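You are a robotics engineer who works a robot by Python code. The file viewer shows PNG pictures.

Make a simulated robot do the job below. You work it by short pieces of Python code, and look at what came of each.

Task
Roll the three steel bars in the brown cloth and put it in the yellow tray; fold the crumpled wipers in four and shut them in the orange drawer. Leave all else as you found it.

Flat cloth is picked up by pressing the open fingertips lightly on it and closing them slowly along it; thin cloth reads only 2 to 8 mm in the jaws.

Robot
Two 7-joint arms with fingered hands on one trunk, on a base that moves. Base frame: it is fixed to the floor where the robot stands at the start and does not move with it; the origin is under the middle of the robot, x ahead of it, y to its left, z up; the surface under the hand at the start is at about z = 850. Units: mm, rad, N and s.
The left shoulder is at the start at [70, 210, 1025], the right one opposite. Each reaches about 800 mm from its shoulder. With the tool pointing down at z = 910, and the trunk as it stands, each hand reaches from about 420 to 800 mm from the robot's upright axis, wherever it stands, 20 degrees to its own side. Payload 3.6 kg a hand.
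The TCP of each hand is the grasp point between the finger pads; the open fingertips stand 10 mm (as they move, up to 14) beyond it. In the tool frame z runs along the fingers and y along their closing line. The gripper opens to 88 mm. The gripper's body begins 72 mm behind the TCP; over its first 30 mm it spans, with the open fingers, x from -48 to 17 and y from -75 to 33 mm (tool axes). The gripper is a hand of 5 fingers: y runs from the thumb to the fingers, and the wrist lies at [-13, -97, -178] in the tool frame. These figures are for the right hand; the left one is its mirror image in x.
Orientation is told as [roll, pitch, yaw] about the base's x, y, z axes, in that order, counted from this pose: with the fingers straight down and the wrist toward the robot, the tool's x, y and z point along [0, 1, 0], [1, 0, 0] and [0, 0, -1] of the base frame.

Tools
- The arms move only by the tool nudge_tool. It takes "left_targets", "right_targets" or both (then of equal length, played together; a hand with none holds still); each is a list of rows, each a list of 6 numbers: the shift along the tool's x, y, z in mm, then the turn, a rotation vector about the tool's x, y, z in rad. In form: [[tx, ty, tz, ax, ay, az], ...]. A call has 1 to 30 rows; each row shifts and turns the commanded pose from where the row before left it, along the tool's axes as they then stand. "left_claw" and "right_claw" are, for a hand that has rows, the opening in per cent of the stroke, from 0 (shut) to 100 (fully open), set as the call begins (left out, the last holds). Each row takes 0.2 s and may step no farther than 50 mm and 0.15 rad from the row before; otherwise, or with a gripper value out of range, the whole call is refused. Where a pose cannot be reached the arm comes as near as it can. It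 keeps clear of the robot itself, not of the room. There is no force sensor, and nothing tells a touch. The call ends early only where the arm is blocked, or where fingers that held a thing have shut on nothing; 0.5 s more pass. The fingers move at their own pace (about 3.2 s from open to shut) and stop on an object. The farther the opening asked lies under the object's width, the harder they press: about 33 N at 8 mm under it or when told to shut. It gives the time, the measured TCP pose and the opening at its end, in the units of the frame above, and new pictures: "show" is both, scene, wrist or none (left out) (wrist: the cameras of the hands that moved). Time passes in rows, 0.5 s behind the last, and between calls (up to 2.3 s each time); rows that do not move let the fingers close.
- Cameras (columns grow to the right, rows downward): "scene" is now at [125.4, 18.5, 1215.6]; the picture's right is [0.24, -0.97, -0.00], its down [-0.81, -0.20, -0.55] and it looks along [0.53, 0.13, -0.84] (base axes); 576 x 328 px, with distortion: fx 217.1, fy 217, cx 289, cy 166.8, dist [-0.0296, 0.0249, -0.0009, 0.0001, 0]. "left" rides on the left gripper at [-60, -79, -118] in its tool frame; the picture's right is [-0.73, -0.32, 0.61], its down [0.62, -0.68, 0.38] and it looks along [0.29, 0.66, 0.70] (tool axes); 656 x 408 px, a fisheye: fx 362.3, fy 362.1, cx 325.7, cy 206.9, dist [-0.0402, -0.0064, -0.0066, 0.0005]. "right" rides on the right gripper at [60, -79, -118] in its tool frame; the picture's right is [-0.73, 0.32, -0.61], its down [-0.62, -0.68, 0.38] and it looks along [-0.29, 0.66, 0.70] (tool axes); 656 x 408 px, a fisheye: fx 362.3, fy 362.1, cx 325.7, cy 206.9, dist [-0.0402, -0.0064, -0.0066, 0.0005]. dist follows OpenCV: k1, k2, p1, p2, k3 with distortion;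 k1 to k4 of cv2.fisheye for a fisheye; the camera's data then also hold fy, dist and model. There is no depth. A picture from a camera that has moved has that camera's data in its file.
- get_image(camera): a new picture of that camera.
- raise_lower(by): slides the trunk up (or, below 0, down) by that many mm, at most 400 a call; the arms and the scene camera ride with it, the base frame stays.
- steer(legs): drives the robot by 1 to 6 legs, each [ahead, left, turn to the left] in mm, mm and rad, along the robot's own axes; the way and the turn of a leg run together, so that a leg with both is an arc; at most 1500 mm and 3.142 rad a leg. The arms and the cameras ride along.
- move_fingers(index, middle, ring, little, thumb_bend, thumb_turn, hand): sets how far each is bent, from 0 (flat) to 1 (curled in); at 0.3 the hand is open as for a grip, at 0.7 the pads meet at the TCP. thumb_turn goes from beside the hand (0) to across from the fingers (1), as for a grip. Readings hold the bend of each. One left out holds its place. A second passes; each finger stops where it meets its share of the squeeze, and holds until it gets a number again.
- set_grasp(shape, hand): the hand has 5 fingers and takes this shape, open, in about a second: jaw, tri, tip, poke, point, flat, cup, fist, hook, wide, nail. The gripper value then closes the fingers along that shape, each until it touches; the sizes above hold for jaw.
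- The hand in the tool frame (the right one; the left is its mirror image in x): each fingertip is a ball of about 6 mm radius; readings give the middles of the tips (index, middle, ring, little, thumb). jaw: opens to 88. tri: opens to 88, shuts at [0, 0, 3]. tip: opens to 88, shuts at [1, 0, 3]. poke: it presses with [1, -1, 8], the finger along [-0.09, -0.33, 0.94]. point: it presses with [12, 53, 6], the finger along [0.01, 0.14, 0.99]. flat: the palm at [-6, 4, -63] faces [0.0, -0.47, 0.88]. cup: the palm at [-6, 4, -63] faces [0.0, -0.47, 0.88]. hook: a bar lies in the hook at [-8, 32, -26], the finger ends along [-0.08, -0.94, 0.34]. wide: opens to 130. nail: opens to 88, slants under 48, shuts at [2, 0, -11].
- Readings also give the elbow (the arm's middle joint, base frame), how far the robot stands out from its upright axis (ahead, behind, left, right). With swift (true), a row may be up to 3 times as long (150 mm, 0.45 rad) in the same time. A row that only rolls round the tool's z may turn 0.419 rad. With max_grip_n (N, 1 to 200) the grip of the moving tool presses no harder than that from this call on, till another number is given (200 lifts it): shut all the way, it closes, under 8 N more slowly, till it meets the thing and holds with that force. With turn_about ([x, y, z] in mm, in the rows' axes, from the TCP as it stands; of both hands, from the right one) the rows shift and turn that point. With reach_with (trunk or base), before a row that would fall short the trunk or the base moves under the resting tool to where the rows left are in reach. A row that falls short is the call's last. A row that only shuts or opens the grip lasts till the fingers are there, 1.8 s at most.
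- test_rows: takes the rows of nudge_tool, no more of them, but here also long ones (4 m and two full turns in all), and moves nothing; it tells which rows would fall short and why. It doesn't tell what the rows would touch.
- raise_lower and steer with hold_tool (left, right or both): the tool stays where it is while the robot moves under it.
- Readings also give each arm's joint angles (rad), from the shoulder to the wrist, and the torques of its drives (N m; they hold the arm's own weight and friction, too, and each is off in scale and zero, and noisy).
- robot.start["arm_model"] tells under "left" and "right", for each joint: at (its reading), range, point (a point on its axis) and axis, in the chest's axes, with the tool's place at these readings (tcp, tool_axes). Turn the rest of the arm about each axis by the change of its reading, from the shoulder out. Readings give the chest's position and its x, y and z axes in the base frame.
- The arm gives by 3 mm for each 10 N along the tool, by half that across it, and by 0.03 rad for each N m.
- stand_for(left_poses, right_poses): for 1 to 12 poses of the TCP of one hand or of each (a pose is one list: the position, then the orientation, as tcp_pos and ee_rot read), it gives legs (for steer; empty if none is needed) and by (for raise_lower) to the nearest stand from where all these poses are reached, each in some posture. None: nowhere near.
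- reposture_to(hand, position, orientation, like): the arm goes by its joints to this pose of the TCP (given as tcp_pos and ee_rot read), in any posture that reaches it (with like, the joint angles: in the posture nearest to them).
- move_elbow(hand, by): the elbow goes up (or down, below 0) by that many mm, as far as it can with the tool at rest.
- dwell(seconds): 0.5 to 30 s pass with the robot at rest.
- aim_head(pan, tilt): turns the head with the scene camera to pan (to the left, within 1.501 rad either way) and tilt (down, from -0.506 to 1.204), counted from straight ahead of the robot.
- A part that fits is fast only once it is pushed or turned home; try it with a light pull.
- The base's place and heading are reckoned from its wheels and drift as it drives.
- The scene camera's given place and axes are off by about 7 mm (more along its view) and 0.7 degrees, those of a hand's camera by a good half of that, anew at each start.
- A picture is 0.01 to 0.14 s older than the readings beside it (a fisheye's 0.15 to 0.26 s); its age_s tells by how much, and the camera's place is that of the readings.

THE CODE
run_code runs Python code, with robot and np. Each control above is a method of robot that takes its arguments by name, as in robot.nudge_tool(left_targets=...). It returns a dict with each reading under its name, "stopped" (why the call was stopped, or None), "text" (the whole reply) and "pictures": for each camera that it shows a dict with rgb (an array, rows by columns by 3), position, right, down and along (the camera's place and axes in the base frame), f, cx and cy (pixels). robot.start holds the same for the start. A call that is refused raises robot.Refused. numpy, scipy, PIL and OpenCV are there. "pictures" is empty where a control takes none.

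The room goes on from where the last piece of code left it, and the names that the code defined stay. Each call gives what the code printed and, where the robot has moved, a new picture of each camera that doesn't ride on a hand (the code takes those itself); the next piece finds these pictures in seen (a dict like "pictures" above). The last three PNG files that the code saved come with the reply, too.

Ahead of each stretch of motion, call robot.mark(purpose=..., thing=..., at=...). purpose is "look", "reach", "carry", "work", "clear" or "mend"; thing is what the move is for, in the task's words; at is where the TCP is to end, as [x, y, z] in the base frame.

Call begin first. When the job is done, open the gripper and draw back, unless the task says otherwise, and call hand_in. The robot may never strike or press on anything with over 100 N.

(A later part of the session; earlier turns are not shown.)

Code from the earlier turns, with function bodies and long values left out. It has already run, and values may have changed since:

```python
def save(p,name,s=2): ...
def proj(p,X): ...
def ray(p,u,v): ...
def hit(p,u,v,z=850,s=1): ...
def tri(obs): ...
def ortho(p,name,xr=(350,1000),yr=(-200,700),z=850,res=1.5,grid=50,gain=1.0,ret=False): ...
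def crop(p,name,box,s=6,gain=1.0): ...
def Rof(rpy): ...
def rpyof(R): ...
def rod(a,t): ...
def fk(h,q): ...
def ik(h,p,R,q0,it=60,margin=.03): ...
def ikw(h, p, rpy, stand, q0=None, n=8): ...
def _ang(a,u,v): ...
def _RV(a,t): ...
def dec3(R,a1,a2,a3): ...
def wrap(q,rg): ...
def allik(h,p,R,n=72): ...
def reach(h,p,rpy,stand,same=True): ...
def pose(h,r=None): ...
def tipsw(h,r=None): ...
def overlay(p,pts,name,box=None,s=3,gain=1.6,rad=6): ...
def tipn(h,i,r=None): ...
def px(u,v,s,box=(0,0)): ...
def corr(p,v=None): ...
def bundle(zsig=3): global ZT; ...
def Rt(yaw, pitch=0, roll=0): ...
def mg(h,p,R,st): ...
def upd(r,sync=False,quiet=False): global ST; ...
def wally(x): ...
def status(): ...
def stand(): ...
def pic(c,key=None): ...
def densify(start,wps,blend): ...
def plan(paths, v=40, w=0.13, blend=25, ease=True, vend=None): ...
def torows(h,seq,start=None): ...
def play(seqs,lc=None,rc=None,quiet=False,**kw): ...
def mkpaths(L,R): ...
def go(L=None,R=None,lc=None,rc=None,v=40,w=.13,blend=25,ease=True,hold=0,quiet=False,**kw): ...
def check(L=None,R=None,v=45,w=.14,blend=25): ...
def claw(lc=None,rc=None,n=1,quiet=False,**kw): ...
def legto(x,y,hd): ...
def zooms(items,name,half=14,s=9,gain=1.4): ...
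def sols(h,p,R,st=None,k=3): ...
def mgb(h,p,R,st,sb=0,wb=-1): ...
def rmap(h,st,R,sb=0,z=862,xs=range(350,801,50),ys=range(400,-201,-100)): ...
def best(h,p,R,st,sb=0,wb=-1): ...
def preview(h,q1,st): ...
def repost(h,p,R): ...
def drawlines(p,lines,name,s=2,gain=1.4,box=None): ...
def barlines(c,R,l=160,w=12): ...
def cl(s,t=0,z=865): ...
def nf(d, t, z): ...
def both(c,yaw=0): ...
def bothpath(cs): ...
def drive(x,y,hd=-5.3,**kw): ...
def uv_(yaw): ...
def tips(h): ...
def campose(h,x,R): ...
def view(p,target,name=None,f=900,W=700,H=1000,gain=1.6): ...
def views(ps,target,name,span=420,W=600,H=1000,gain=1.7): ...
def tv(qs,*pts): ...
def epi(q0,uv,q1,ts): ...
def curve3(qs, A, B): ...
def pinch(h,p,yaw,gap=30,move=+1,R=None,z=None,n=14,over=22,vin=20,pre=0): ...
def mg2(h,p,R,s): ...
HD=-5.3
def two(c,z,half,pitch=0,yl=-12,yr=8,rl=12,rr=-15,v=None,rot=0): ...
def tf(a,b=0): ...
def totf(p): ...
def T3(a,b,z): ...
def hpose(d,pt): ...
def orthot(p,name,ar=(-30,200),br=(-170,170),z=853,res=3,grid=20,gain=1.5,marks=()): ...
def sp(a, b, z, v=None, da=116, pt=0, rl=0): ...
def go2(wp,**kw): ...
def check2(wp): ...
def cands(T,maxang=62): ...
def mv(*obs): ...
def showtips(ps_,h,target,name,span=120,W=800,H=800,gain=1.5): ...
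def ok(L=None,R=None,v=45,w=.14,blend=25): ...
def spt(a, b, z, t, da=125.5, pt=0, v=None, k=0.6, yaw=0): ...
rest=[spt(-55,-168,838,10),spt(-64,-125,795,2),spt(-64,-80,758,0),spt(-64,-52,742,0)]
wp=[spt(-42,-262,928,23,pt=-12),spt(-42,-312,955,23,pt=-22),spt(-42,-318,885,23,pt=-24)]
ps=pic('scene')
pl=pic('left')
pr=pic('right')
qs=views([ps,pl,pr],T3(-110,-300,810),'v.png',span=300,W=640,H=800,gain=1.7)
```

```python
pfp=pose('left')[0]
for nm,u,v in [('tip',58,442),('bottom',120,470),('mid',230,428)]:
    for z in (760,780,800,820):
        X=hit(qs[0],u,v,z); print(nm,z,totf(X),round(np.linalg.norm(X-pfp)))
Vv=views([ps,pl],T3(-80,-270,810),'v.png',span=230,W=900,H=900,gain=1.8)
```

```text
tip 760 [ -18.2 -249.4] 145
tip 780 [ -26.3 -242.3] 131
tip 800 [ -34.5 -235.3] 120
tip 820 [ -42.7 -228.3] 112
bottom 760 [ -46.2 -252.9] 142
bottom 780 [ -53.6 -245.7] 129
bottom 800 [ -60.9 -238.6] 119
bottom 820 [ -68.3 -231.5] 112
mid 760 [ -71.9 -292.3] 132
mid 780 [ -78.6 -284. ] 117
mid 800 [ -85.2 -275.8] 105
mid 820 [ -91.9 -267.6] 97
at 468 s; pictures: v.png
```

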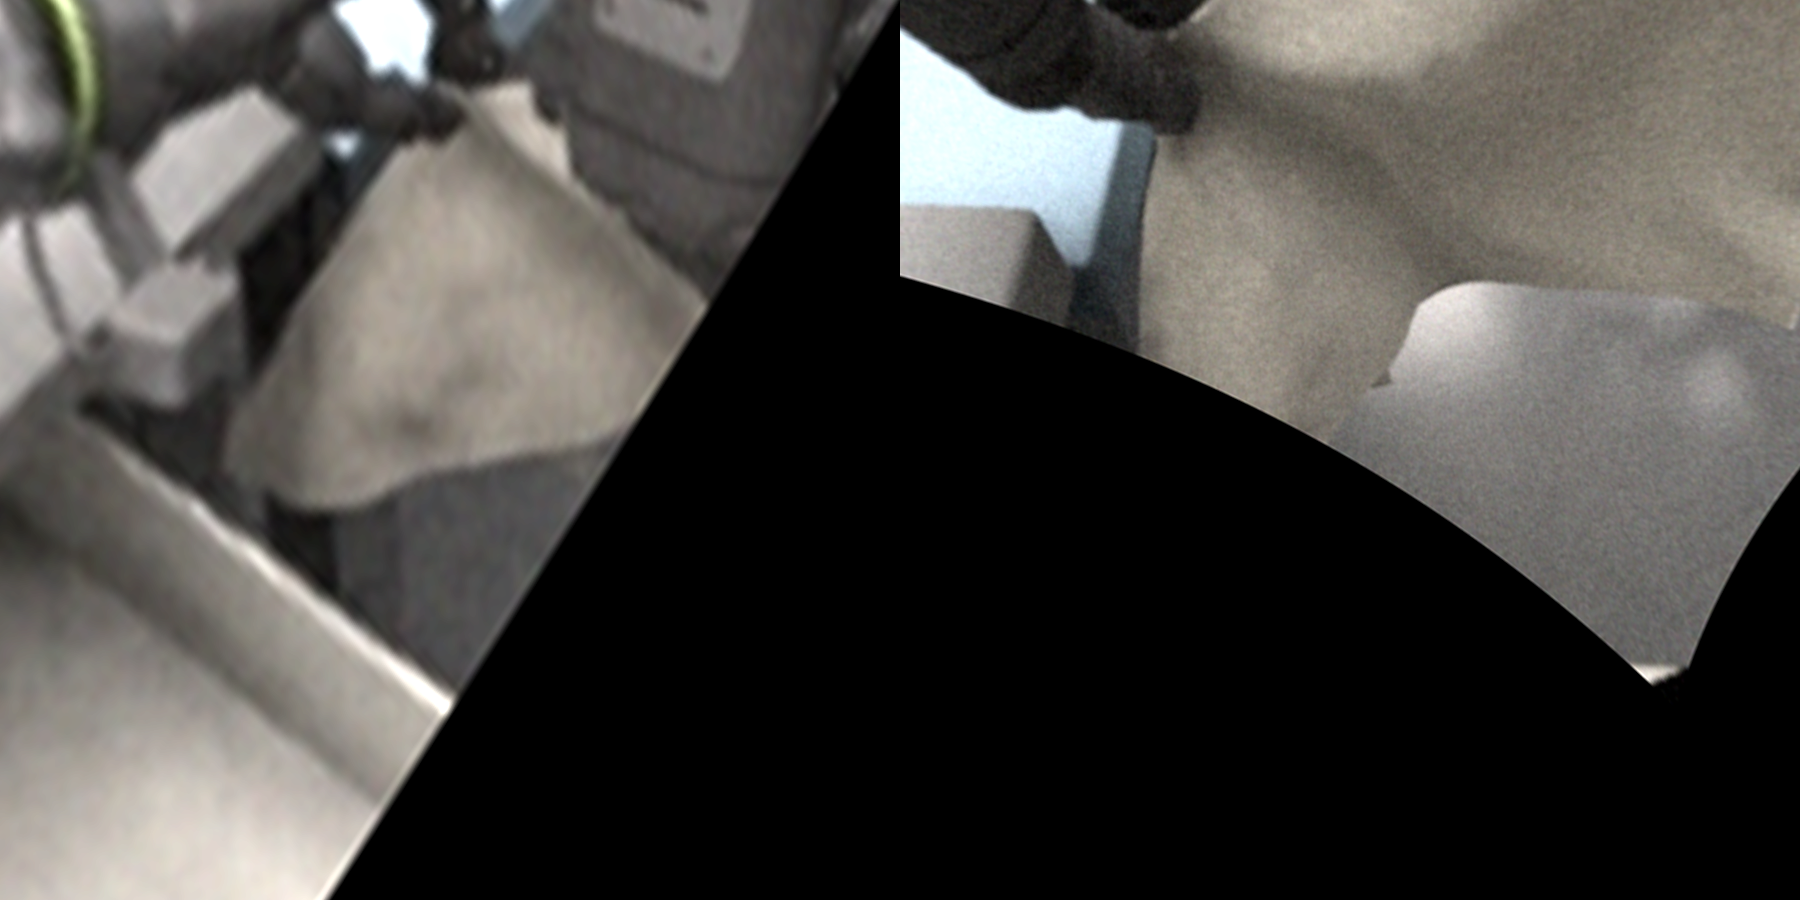

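```python
wp=[spt(-45,-305,862,22,pt=-24),spt(-50,-255,856,19,pt=-22),spt(-55,-200,848,15,pt=-20)]
ok(L=[w[0] for w in wp],R=[w[1] for w in wp])
robot.mark(purpose='carry',thing='white wiper',at=list(map(float,wp[-1][1][0])))
go2(wp,v=18,blend=10,max_grip_n=7)
ps=pic('scene'); pl=pic('left'); pr=pic('right')
qs=views([ps,pl,pr],T3(-110,-215,810),'v.png',span=300,W=640,H=800,gain=1.7)
save(pr,'r.png',2); save(pl,'l.png',2)
print(tips('left'),tips('right'))
```

```text
L [381.3 -94.4 848.5] rpy [ -9.7 -19.6 -92. ] err [-0.5 -0.3  0.5] 0.2 gap 0.0 elb [352.0, 322.0, 1072.0] q [ 0.95  0.14 -1.63  1.33  1.77 -0.46 -0.75]
R [261.5 -83.6 882. ] rpy [ 9.9 19.8 88.3] err [ 0.4 -0.7  1.5] 0.4 gap 0.0 elb [163.0, -362.0, 1156.0] q [ 0.89  1.13 -1.52  2.31  1.24 -1.14 -0.4 ]
base [16.0, 129.3, -0.09] chest z 1253.5 out [470.0, 270.0, 280.0, 540.0] t 473.1
[[-6.8, 2.6, 3.1], [7.4, 3.1, 3.6], [1.7, -9.4, 4.0]] [[7.2, 0.7, 2.3], [-5.3, 3.1, 4.6], [-1.1, -9.5, 3.3]]
at 474 s; pictures: scene, v.png, r.png, l.png
```

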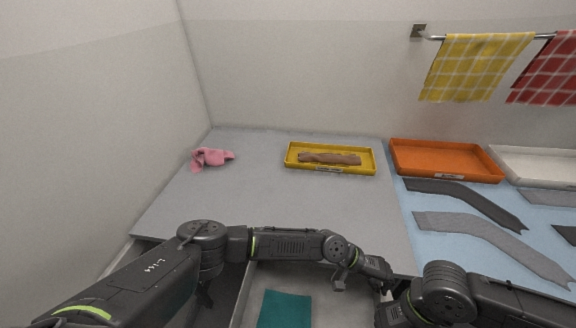

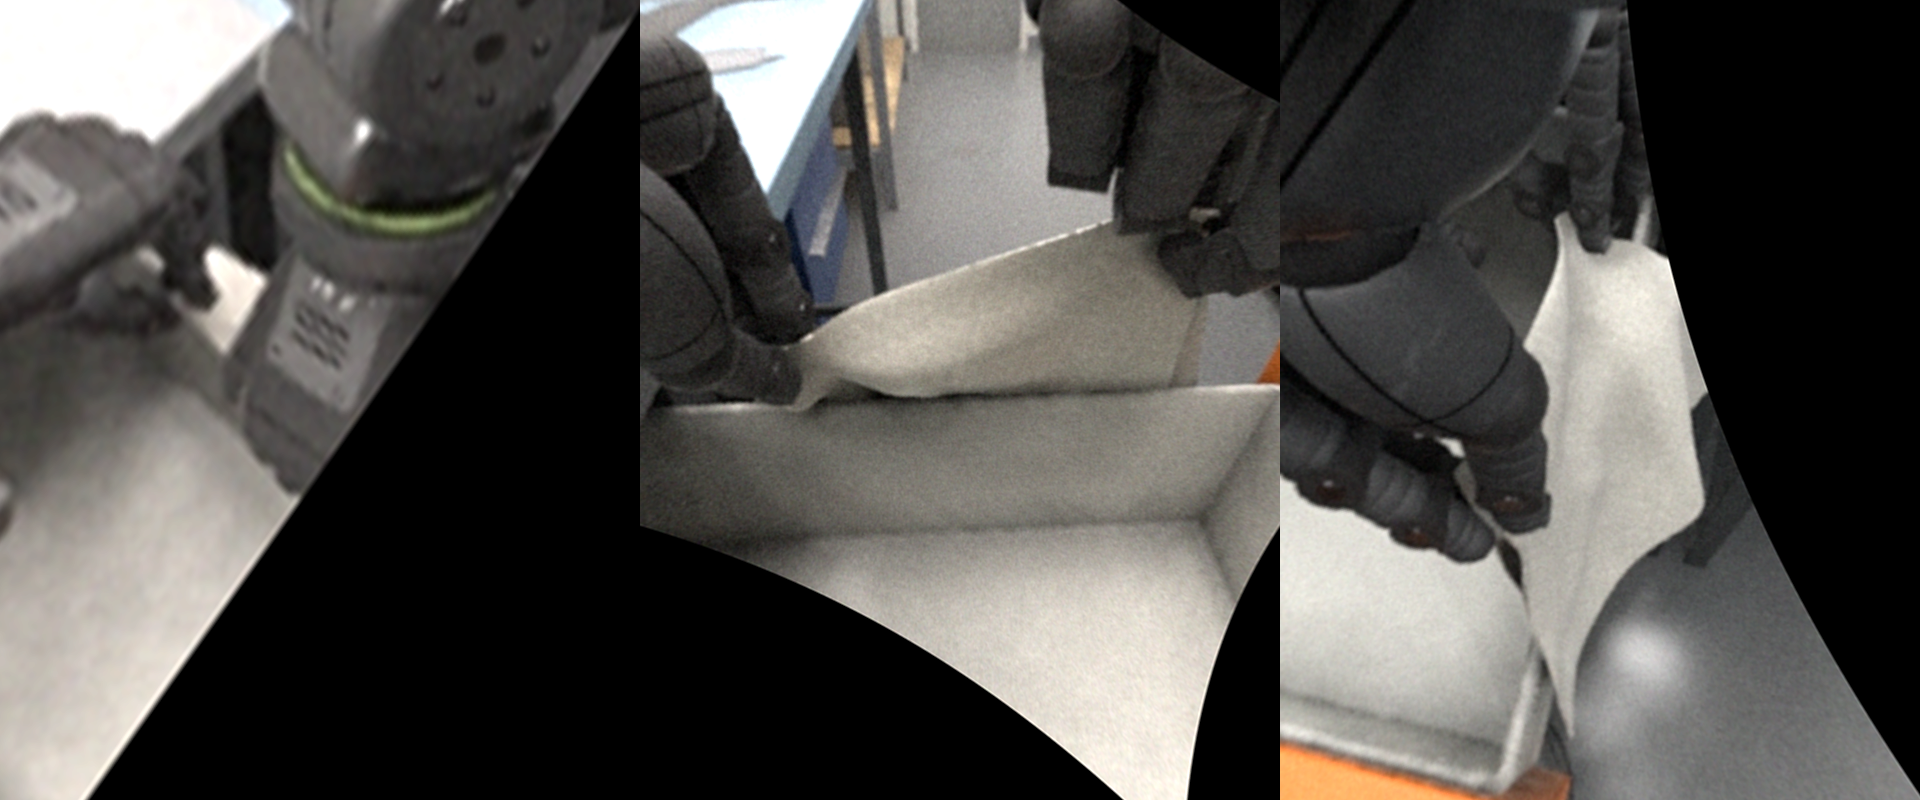

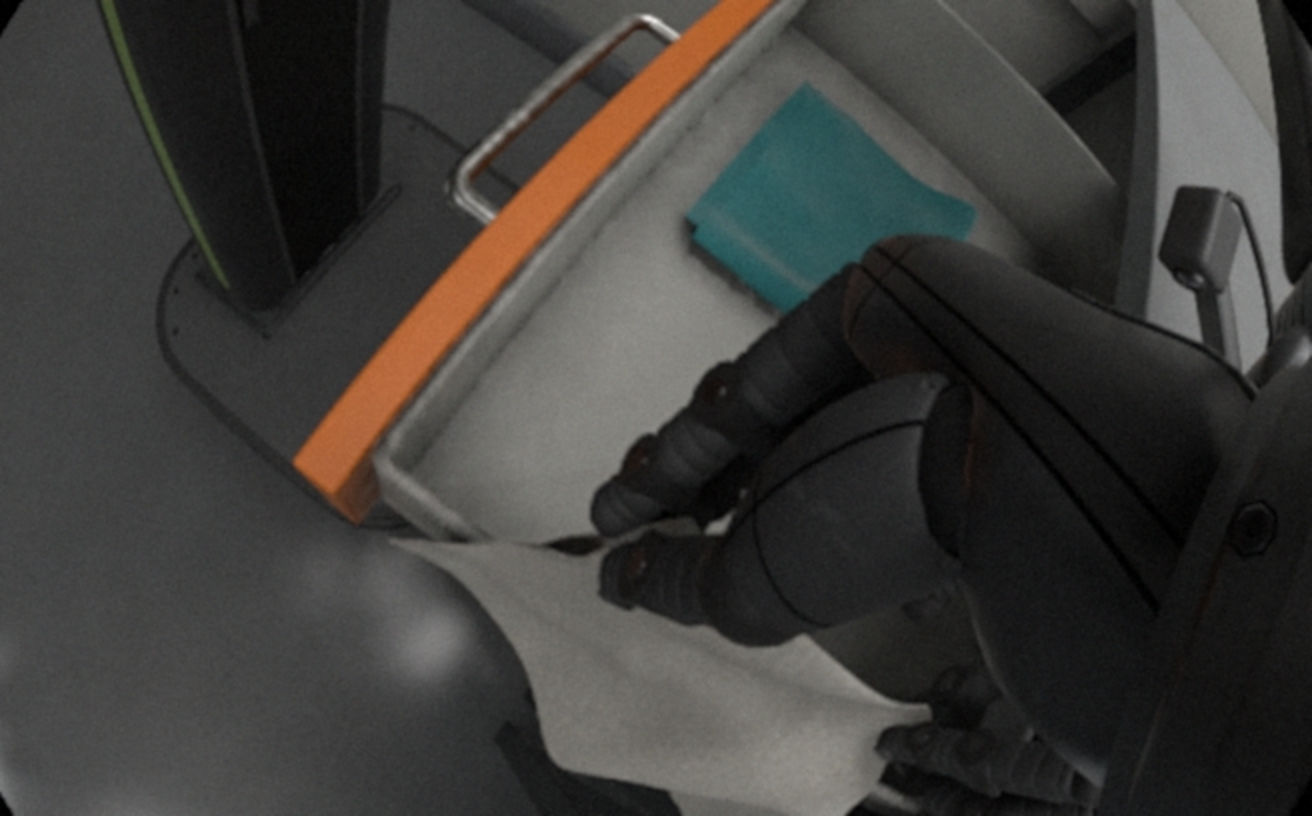

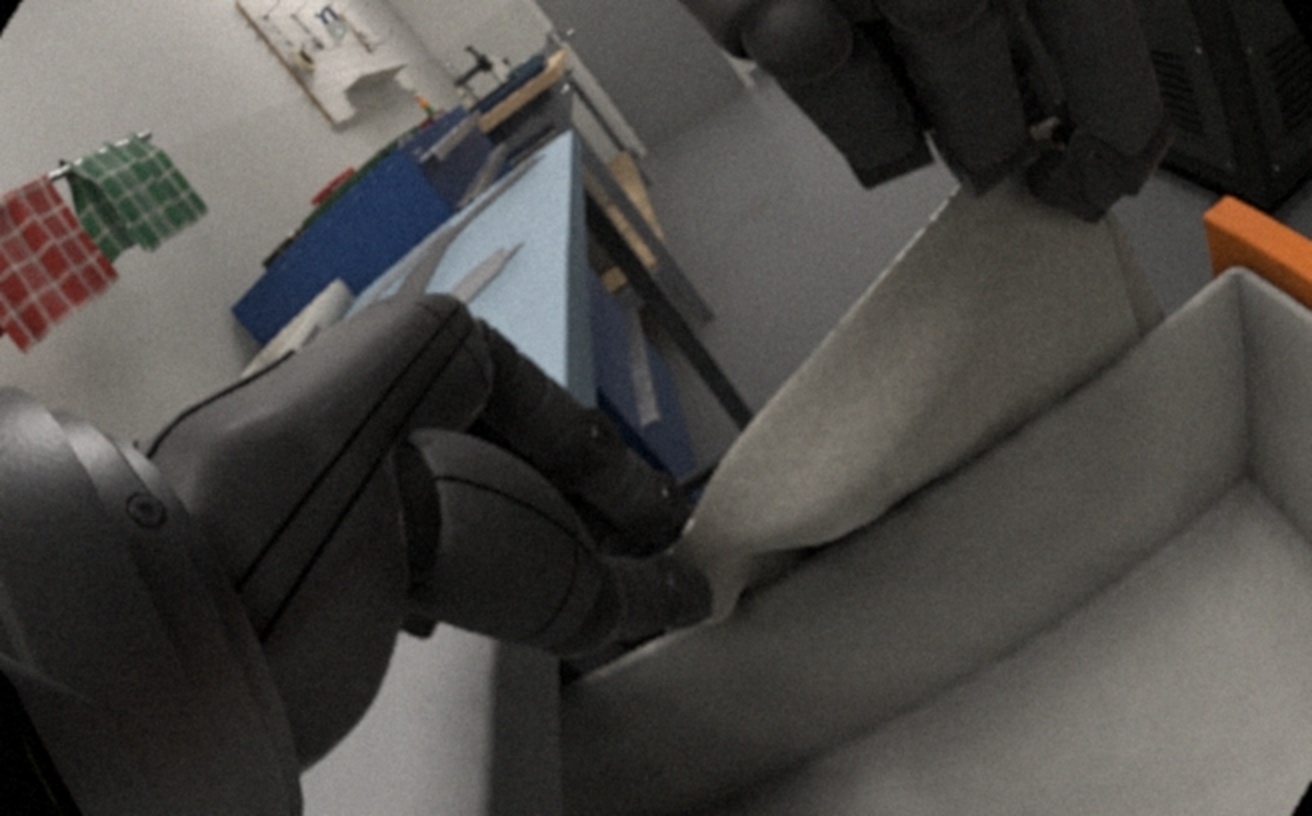

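```python
wp=[spt(-62,-165,838,8,pt=-18),spt(-66,-118,808,2,pt=-14)]
ok(L=[w[0] for w in wp],R=[w[1] for w in wp])
robot.mark(purpose='carry',thing='white wiper',at=list(map(float,wp[-1][1][0])))
go2(wp,v=15,blend=10,max_grip_n=7)
ps=pic('scene'); pl=pic('left'); pr=pic('right')
qs=views([ps,pl,pr],T3(-120,-180,800),'v.png',span=260,W=640,H=800,gain=1.7)
save(pr,'r.png',2); save(pl,'l.png',2)
print(tips('left'),tips('right'))
```

```text
L [377.6 -11.4 808.9] rpy [ -1.5 -14.2 -95.2] err [-0.8 -0.   0.9] 0.4 gap 0.0 elb [356.0, 384.0, 1085.0] q [ 0.99  0.34 -1.8   1.54  1.52 -0.34 -0.6 ]
R [ 2.531e+02 -1.000e-01  8.133e+02] rpy [ 1.6 14.1 85.4] err [-0.4 -0.3  0.9] 0.5 gap 0.0 elb [179.0, -320.0, 1088.0] q [ 0.68  0.9  -1.58  2.22  0.79 -0.99 -0.19]
base [16.0, 129.3, -0.09] chest z 1253.9 out [440.0, 270.0, 350.0, 500.0] t 476.1
[[-6.8, 2.6, 3.1], [7.6, 2.3, 4.0], [0.8, -9.4, 4.0]] [[7.2, 0.7, 2.3], [-5.3, 3.1, 4.6], [-1.1, -9.5, 3.3]]
at 477 s; pictures: scene, v.png, r.png, l.png
```

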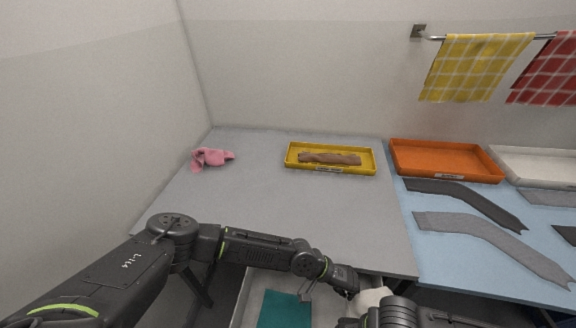

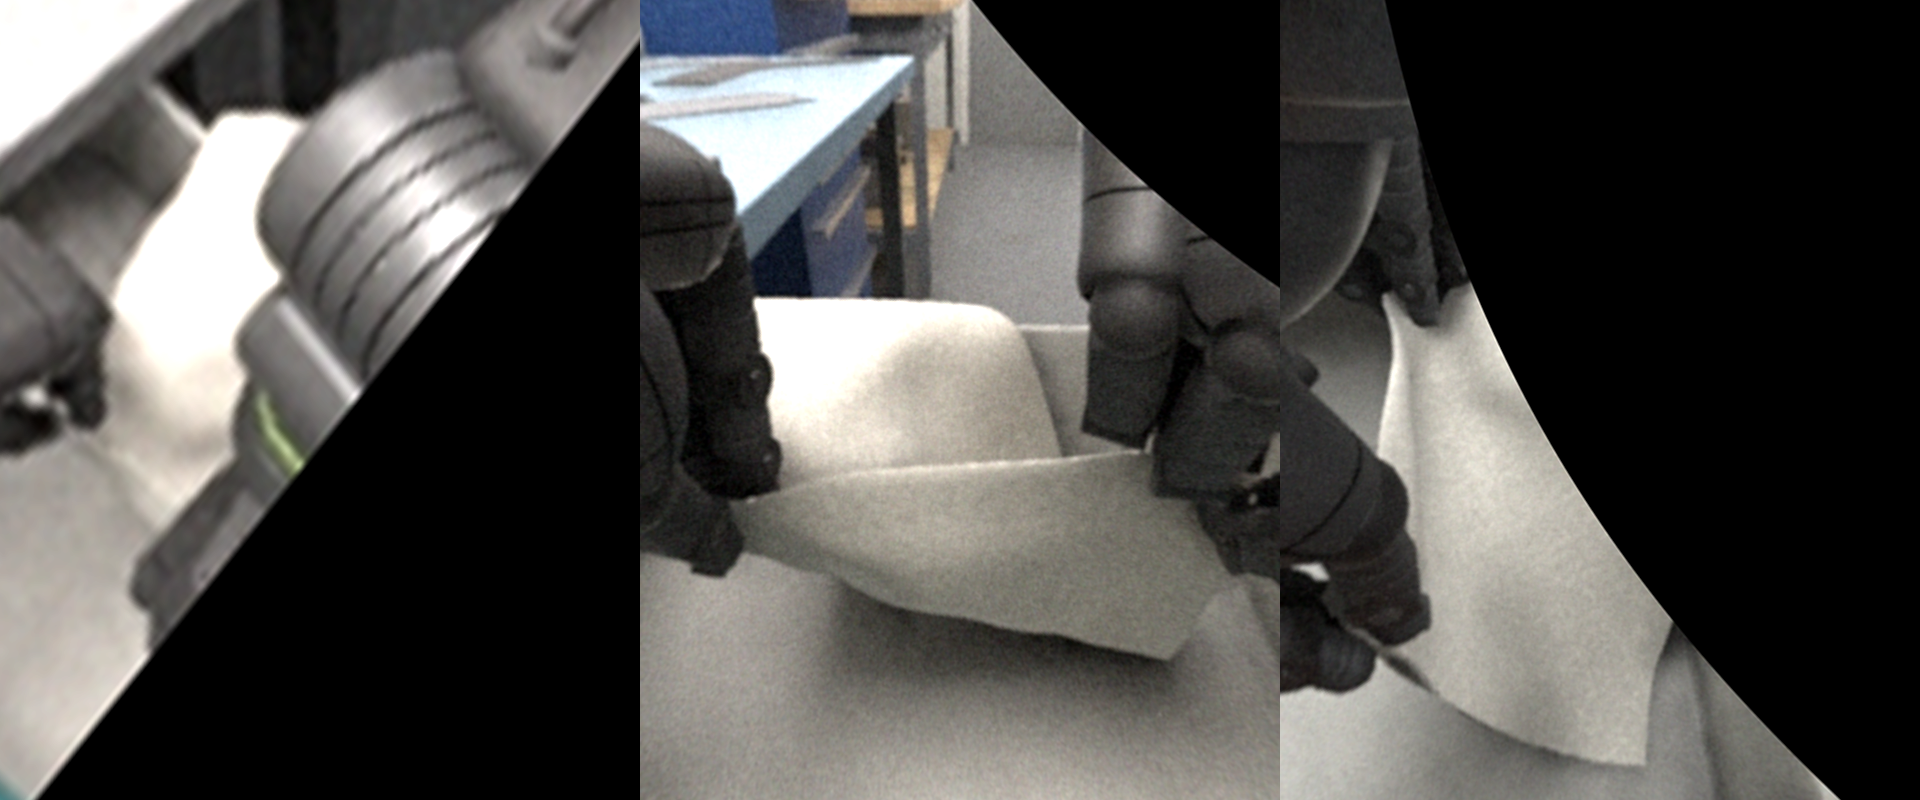

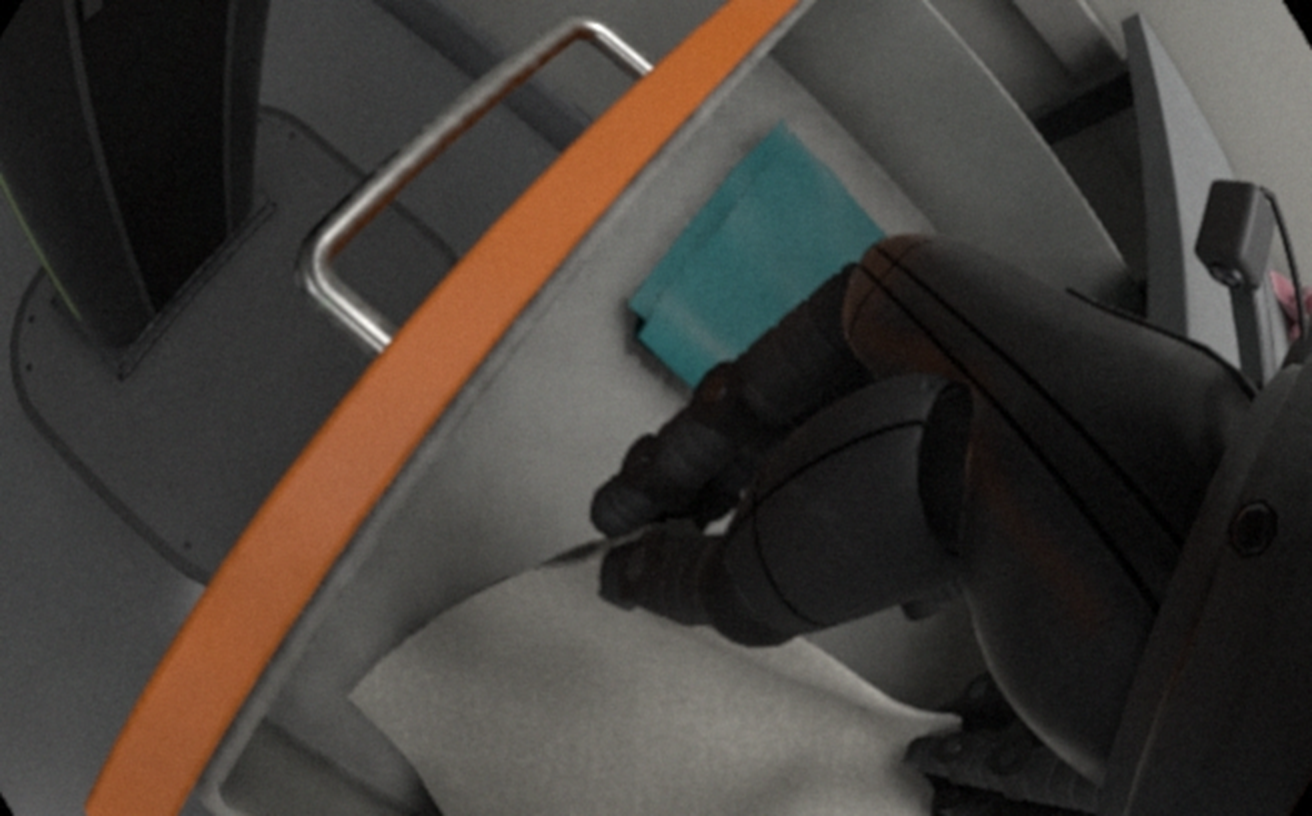

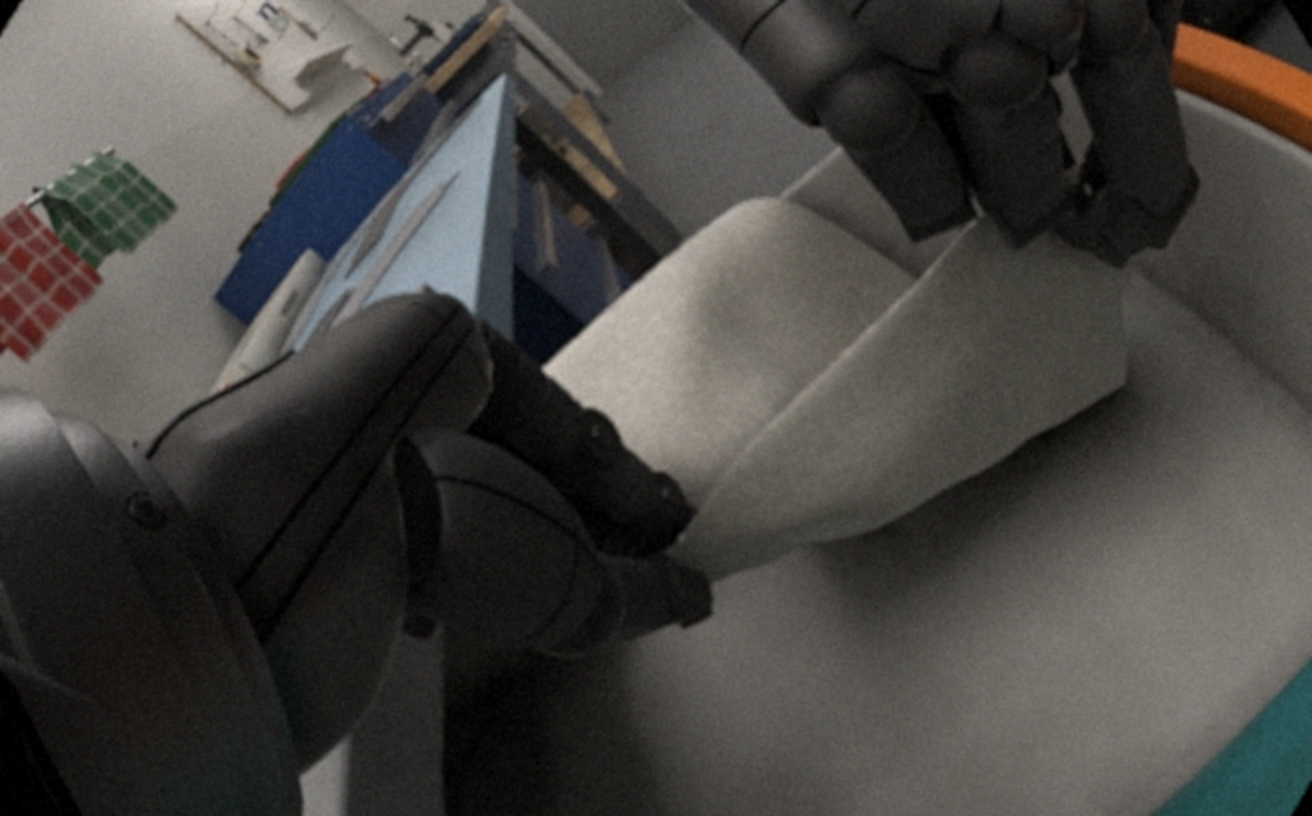

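```python
wp=[spt(-66,-78,778,0,pt=-10),spt(-66,-48,752,0,pt=-8),spt(-66,-44,742,0,pt=-8)]
ok(L=[w[0] for w in wp],R=[w[1] for w in wp])
robot.mark(purpose='carry',thing='white wiper',at=list(map(float,wp[-1][1][0])))
go2(wp,v=15,blend=8,max_grip_n=7)
ps=pic('scene'); pl=pic('left'); pr=pic('right')
qs=views([ps,pl,pr],T3(-125,-125,730),'v.png',span=260,W=640,H=800,gain=1.7)
save(pr,'r.png',2); save(pl,'l.png',2)
print(tips('left'),tips('right'))
```

```text
L [384.7  62.  742.7] rpy [ -0.3  -8.1 -95.4] err [-0.5 -0.3  0.7] 0.3 gap 0.0 elb [334.0, 414.0, 1067.0] q [ 0.9   0.43 -1.81  1.45  1.61 -0.35 -0.85]
R [259.4  72.9 742.8] rpy [ 0.1  8.1 85. ] err [-0.9 -1.   0.8] 0.3 gap 0.0 elb [186.0, -263.0, 1032.0] q [ 0.56  0.66 -1.6   1.93  0.66 -0.81 -0.19]
base [16.0, 129.3, -0.09] chest z 1253.9 out [440.0, 270.0, 380.0, 440.0] t 480.0
[[-6.8, 2.6, 3.1], [7.6, 2.3, 4.0], [0.8, -9.4, 4.0]] [[7.2, 0.7, 2.3], [-5.3, 3.1, 4.6], [-1.1, -9.5, 3.3]]
at 480 s; pictures: scene, v.png, r.png, l.png
```

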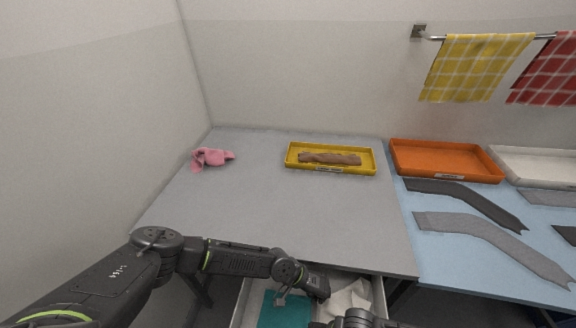

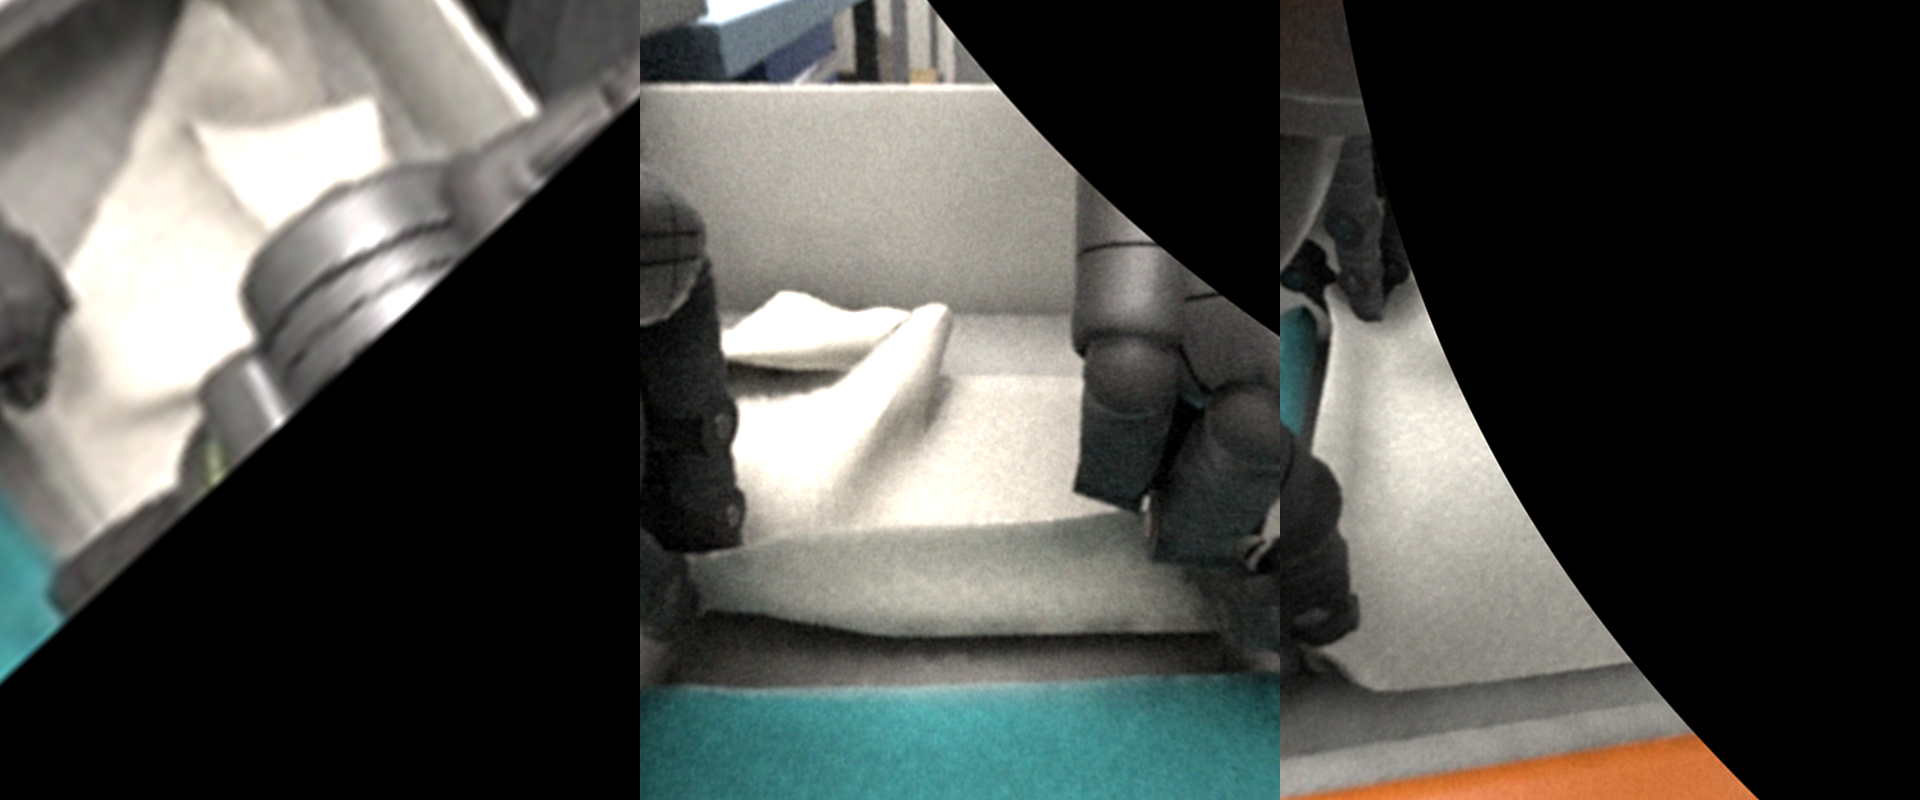

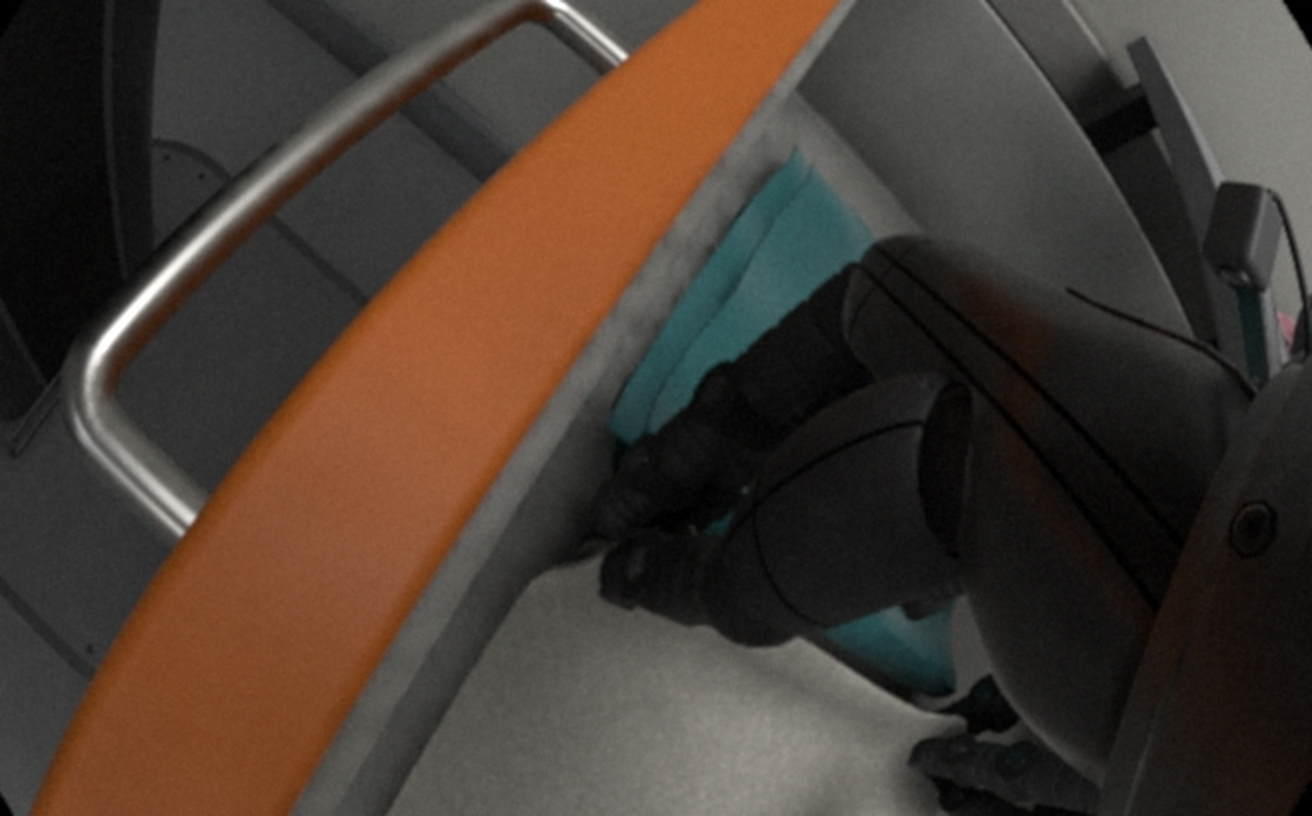

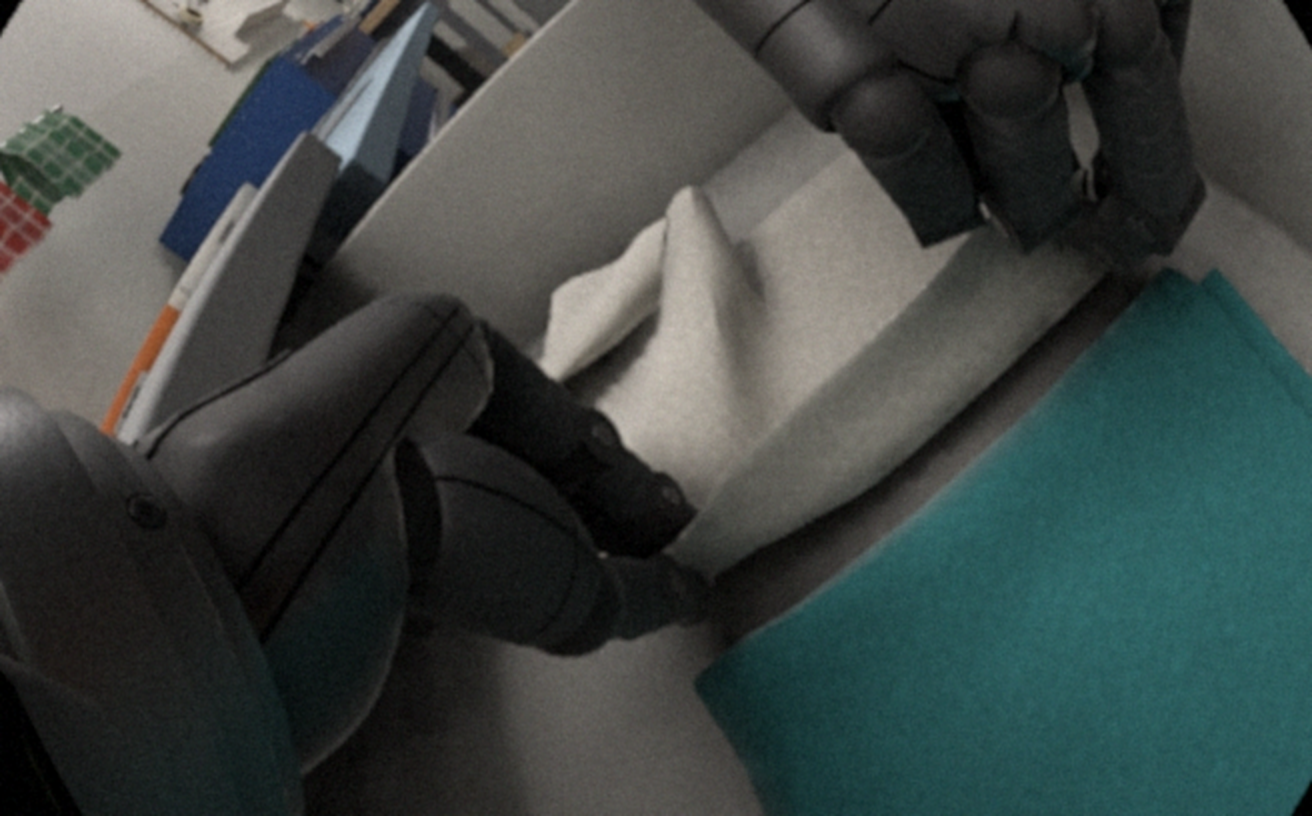

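```python
orthot(ps,'o.png',ar=(-230,60),br=(-240,20),z=724,res=3.5,gain=1.15)
Vv=views([ps,pl],T3(-70,-160,735),'v.png',span=200,W=900,H=900,gain=1.2)
```

```text
at 480 s; pictures: o.png, v.png
```

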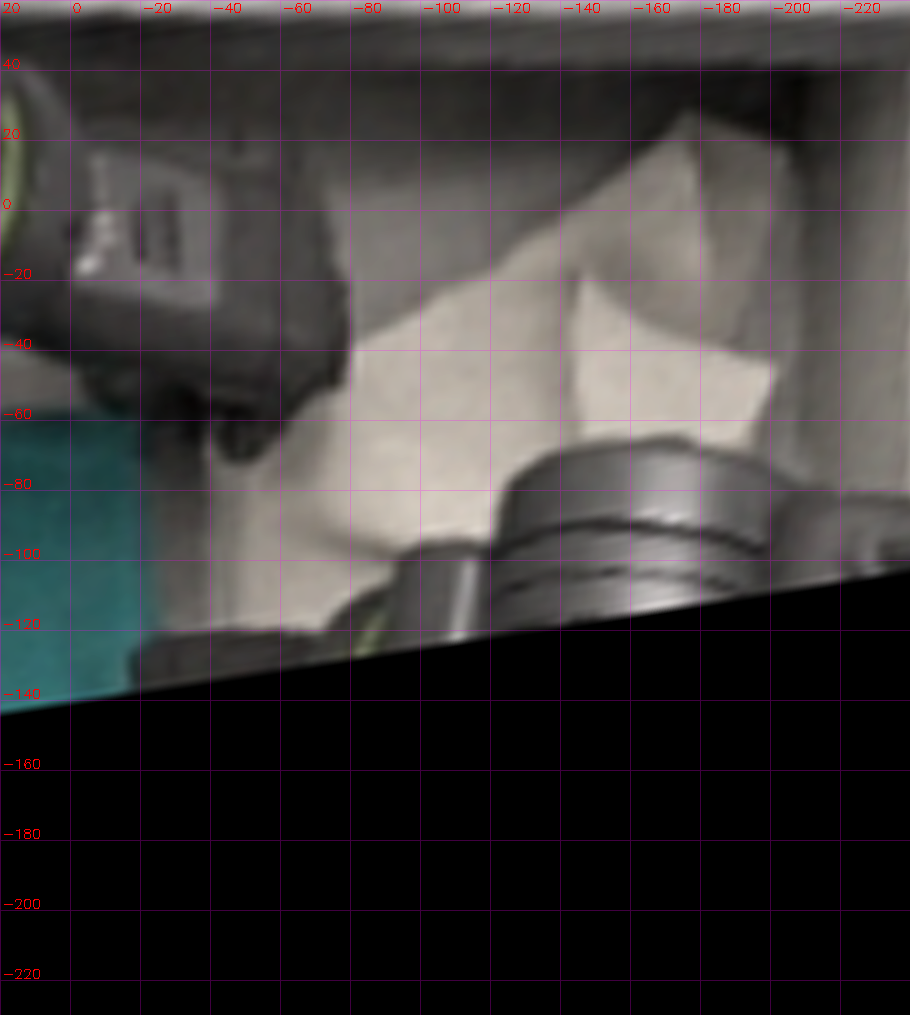

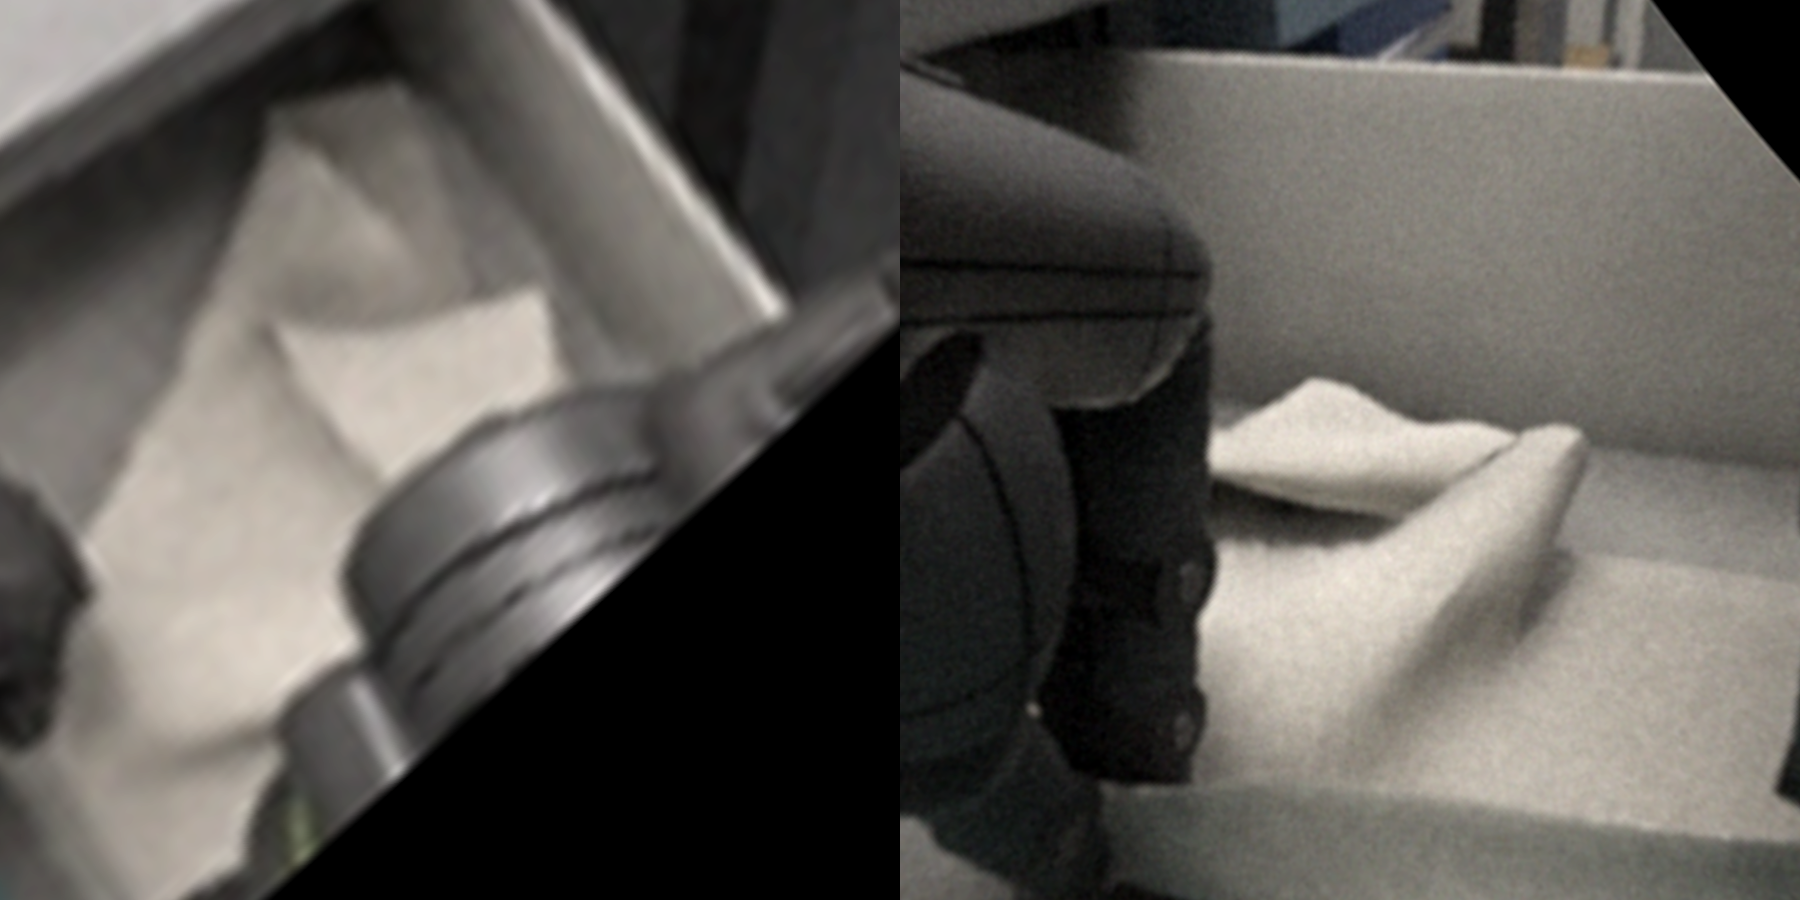

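```python
wp=[spt(-66,-60,860,0,pt=-4),spt(-40,-55,1050,0,da=122)]
Lp=[w[0] for w in wp]; Rp=[w[1] for w in wp]
L2=[(T3(0,20,1085),Rt(HD-80,0,-8)),(np.array([520,215,1090.]),Rt(-40,0,-35)),(np.array([555,225,1085.]),Rt(-8,0,-55))]
R2=[(np.array([345,50,1130.]),Rt(HD+75)),(np.array([430,50,1205.]),Rt(45)),(np.array([570,55,1215.]),Rt(5))]
ok(L=Lp+L2,R=Rp+R2)
robot.mark(purpose='mend',thing='white wiper',at=list(map(float,wp[-1][1][0])))
go2(wp,v=35,max_grip_n=7)
ps=pic('scene'); pl=pic('left'); pr=pic('right')
qs=views([ps,pl,pr],T3(-100,-55,960),'v.png',span=320,W=640,H=800,gain=1.5)
print(tips('left'),tips('right'))
```

```text
right hand would fall short: row 6 (row 6: joint 4 at its end (1 is at the shoulder); short by 12.0 mm and 0.0 rad; another posture of the arm reaches the last pose; with reach_with the robot looks for a place from which the rows are in reach)
left fingertips at the last pose, as now bent (base frame): [[556.0, 218.0, 1089.0], [557.0, 225.0, 1077.0], [559.0, 282.0, 1099.0], [560.0, 291.0, 1093.0], [545.0, 223.0, 1082.0]]
right fingertips at the last pose, as now bent (base frame): [[571.0, 62.0, 1212.0], [574.0, 49.0, 1211.0], [569.0, 33.0, 1270.0], [569.0, 23.0, 1274.0], [562.0, 53.0, 1212.0]
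Traceback (most recent call last):
  File "code190", line 5, in <module>
    ok(L=Lp+L2,R=Rp+R2)
    ~~^^^^^^^^^^^^^^^^^
  File "code164", line 8, in ok
    if not t.startswith('every row'): print(t[:600]); raise RuntimeError('not in reach')
                                                      ^^^^^^^^^^^^^^^^^^^^^^^^^^^^^^^^^^
RuntimeError: not in reach
at 480 s; pictures: scene
```

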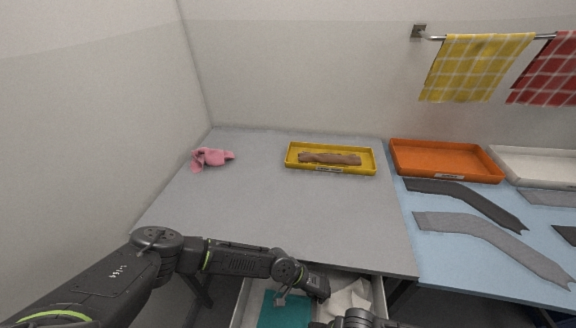

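```python
wp=[spt(-66,-58,850,0,pt=-4),spt(-45,-50,965,0,da=124),spt(30,-45,1060,0,da=122),spt(150,-40,1120,0,da=120)]
Lp=[w[0] for w in wp]; Rp=[w[1] for w in wp]
L2=[(np.array([610,150,1130.]),Rt(HD-70,0,-15)),(np.array([560,230,1085.]),Rt(-8,0,-55))]
R2=[(np.array([520,55,1195.]),Rt(55)),(np.array([575,55,1215.]),Rt(5))]
ok(L=Lp+L2,R=Rp+R2)
robot.mark(purpose='mend',thing='white wiper',at=list(map(float,wp[-1][1][0])))
go2(wp,v=35,max_grip_n=7)
ps=pic('scene'); pl=pic('left'); pr=pic('right')
qs=views([ps,pl,pr],T3(90,-40,1030),'v.png',span=320,W=640,H=800,gain=1.5)
print(tips('left'),tips('right'))
```

```text
L [ 601.5   45.6 1120.2] rpy [ -0.3   0.  -95.3] err [ 0.8 -0.7  0.2] 0.3 gap 0.0 elb [411.0, 344.0, 1264.0] q [ 1.6   0.22 -1.44  1.    1.99 -1.25 -0.84]
R [ 481.6   56.6 1120. ] rpy [ 0.5 -0.1 84.9] err [ 0.4 -0.8  0. ] 0.6 gap 0.0 elb [312.0, -270.0, 1237.0] q [ 1.48  0.64 -1.31  1.78  1.83 -1.21 -0.47]
base [16.0, 129.3, -0.09] chest z 1251.5 out [660.0, 270.0, 320.0, 440.0] t 483.5
[[-6.8, 2.6, 3.1], [7.7, 2.8, 4.0], [0.8, -9.4, 4.0]] [[7.2, 0.7, 2.3], [-5.3, 3.1, 4.6], [-1.1, -9.5, 3.3]]
at 484 s; pictures: scene, v.png
```

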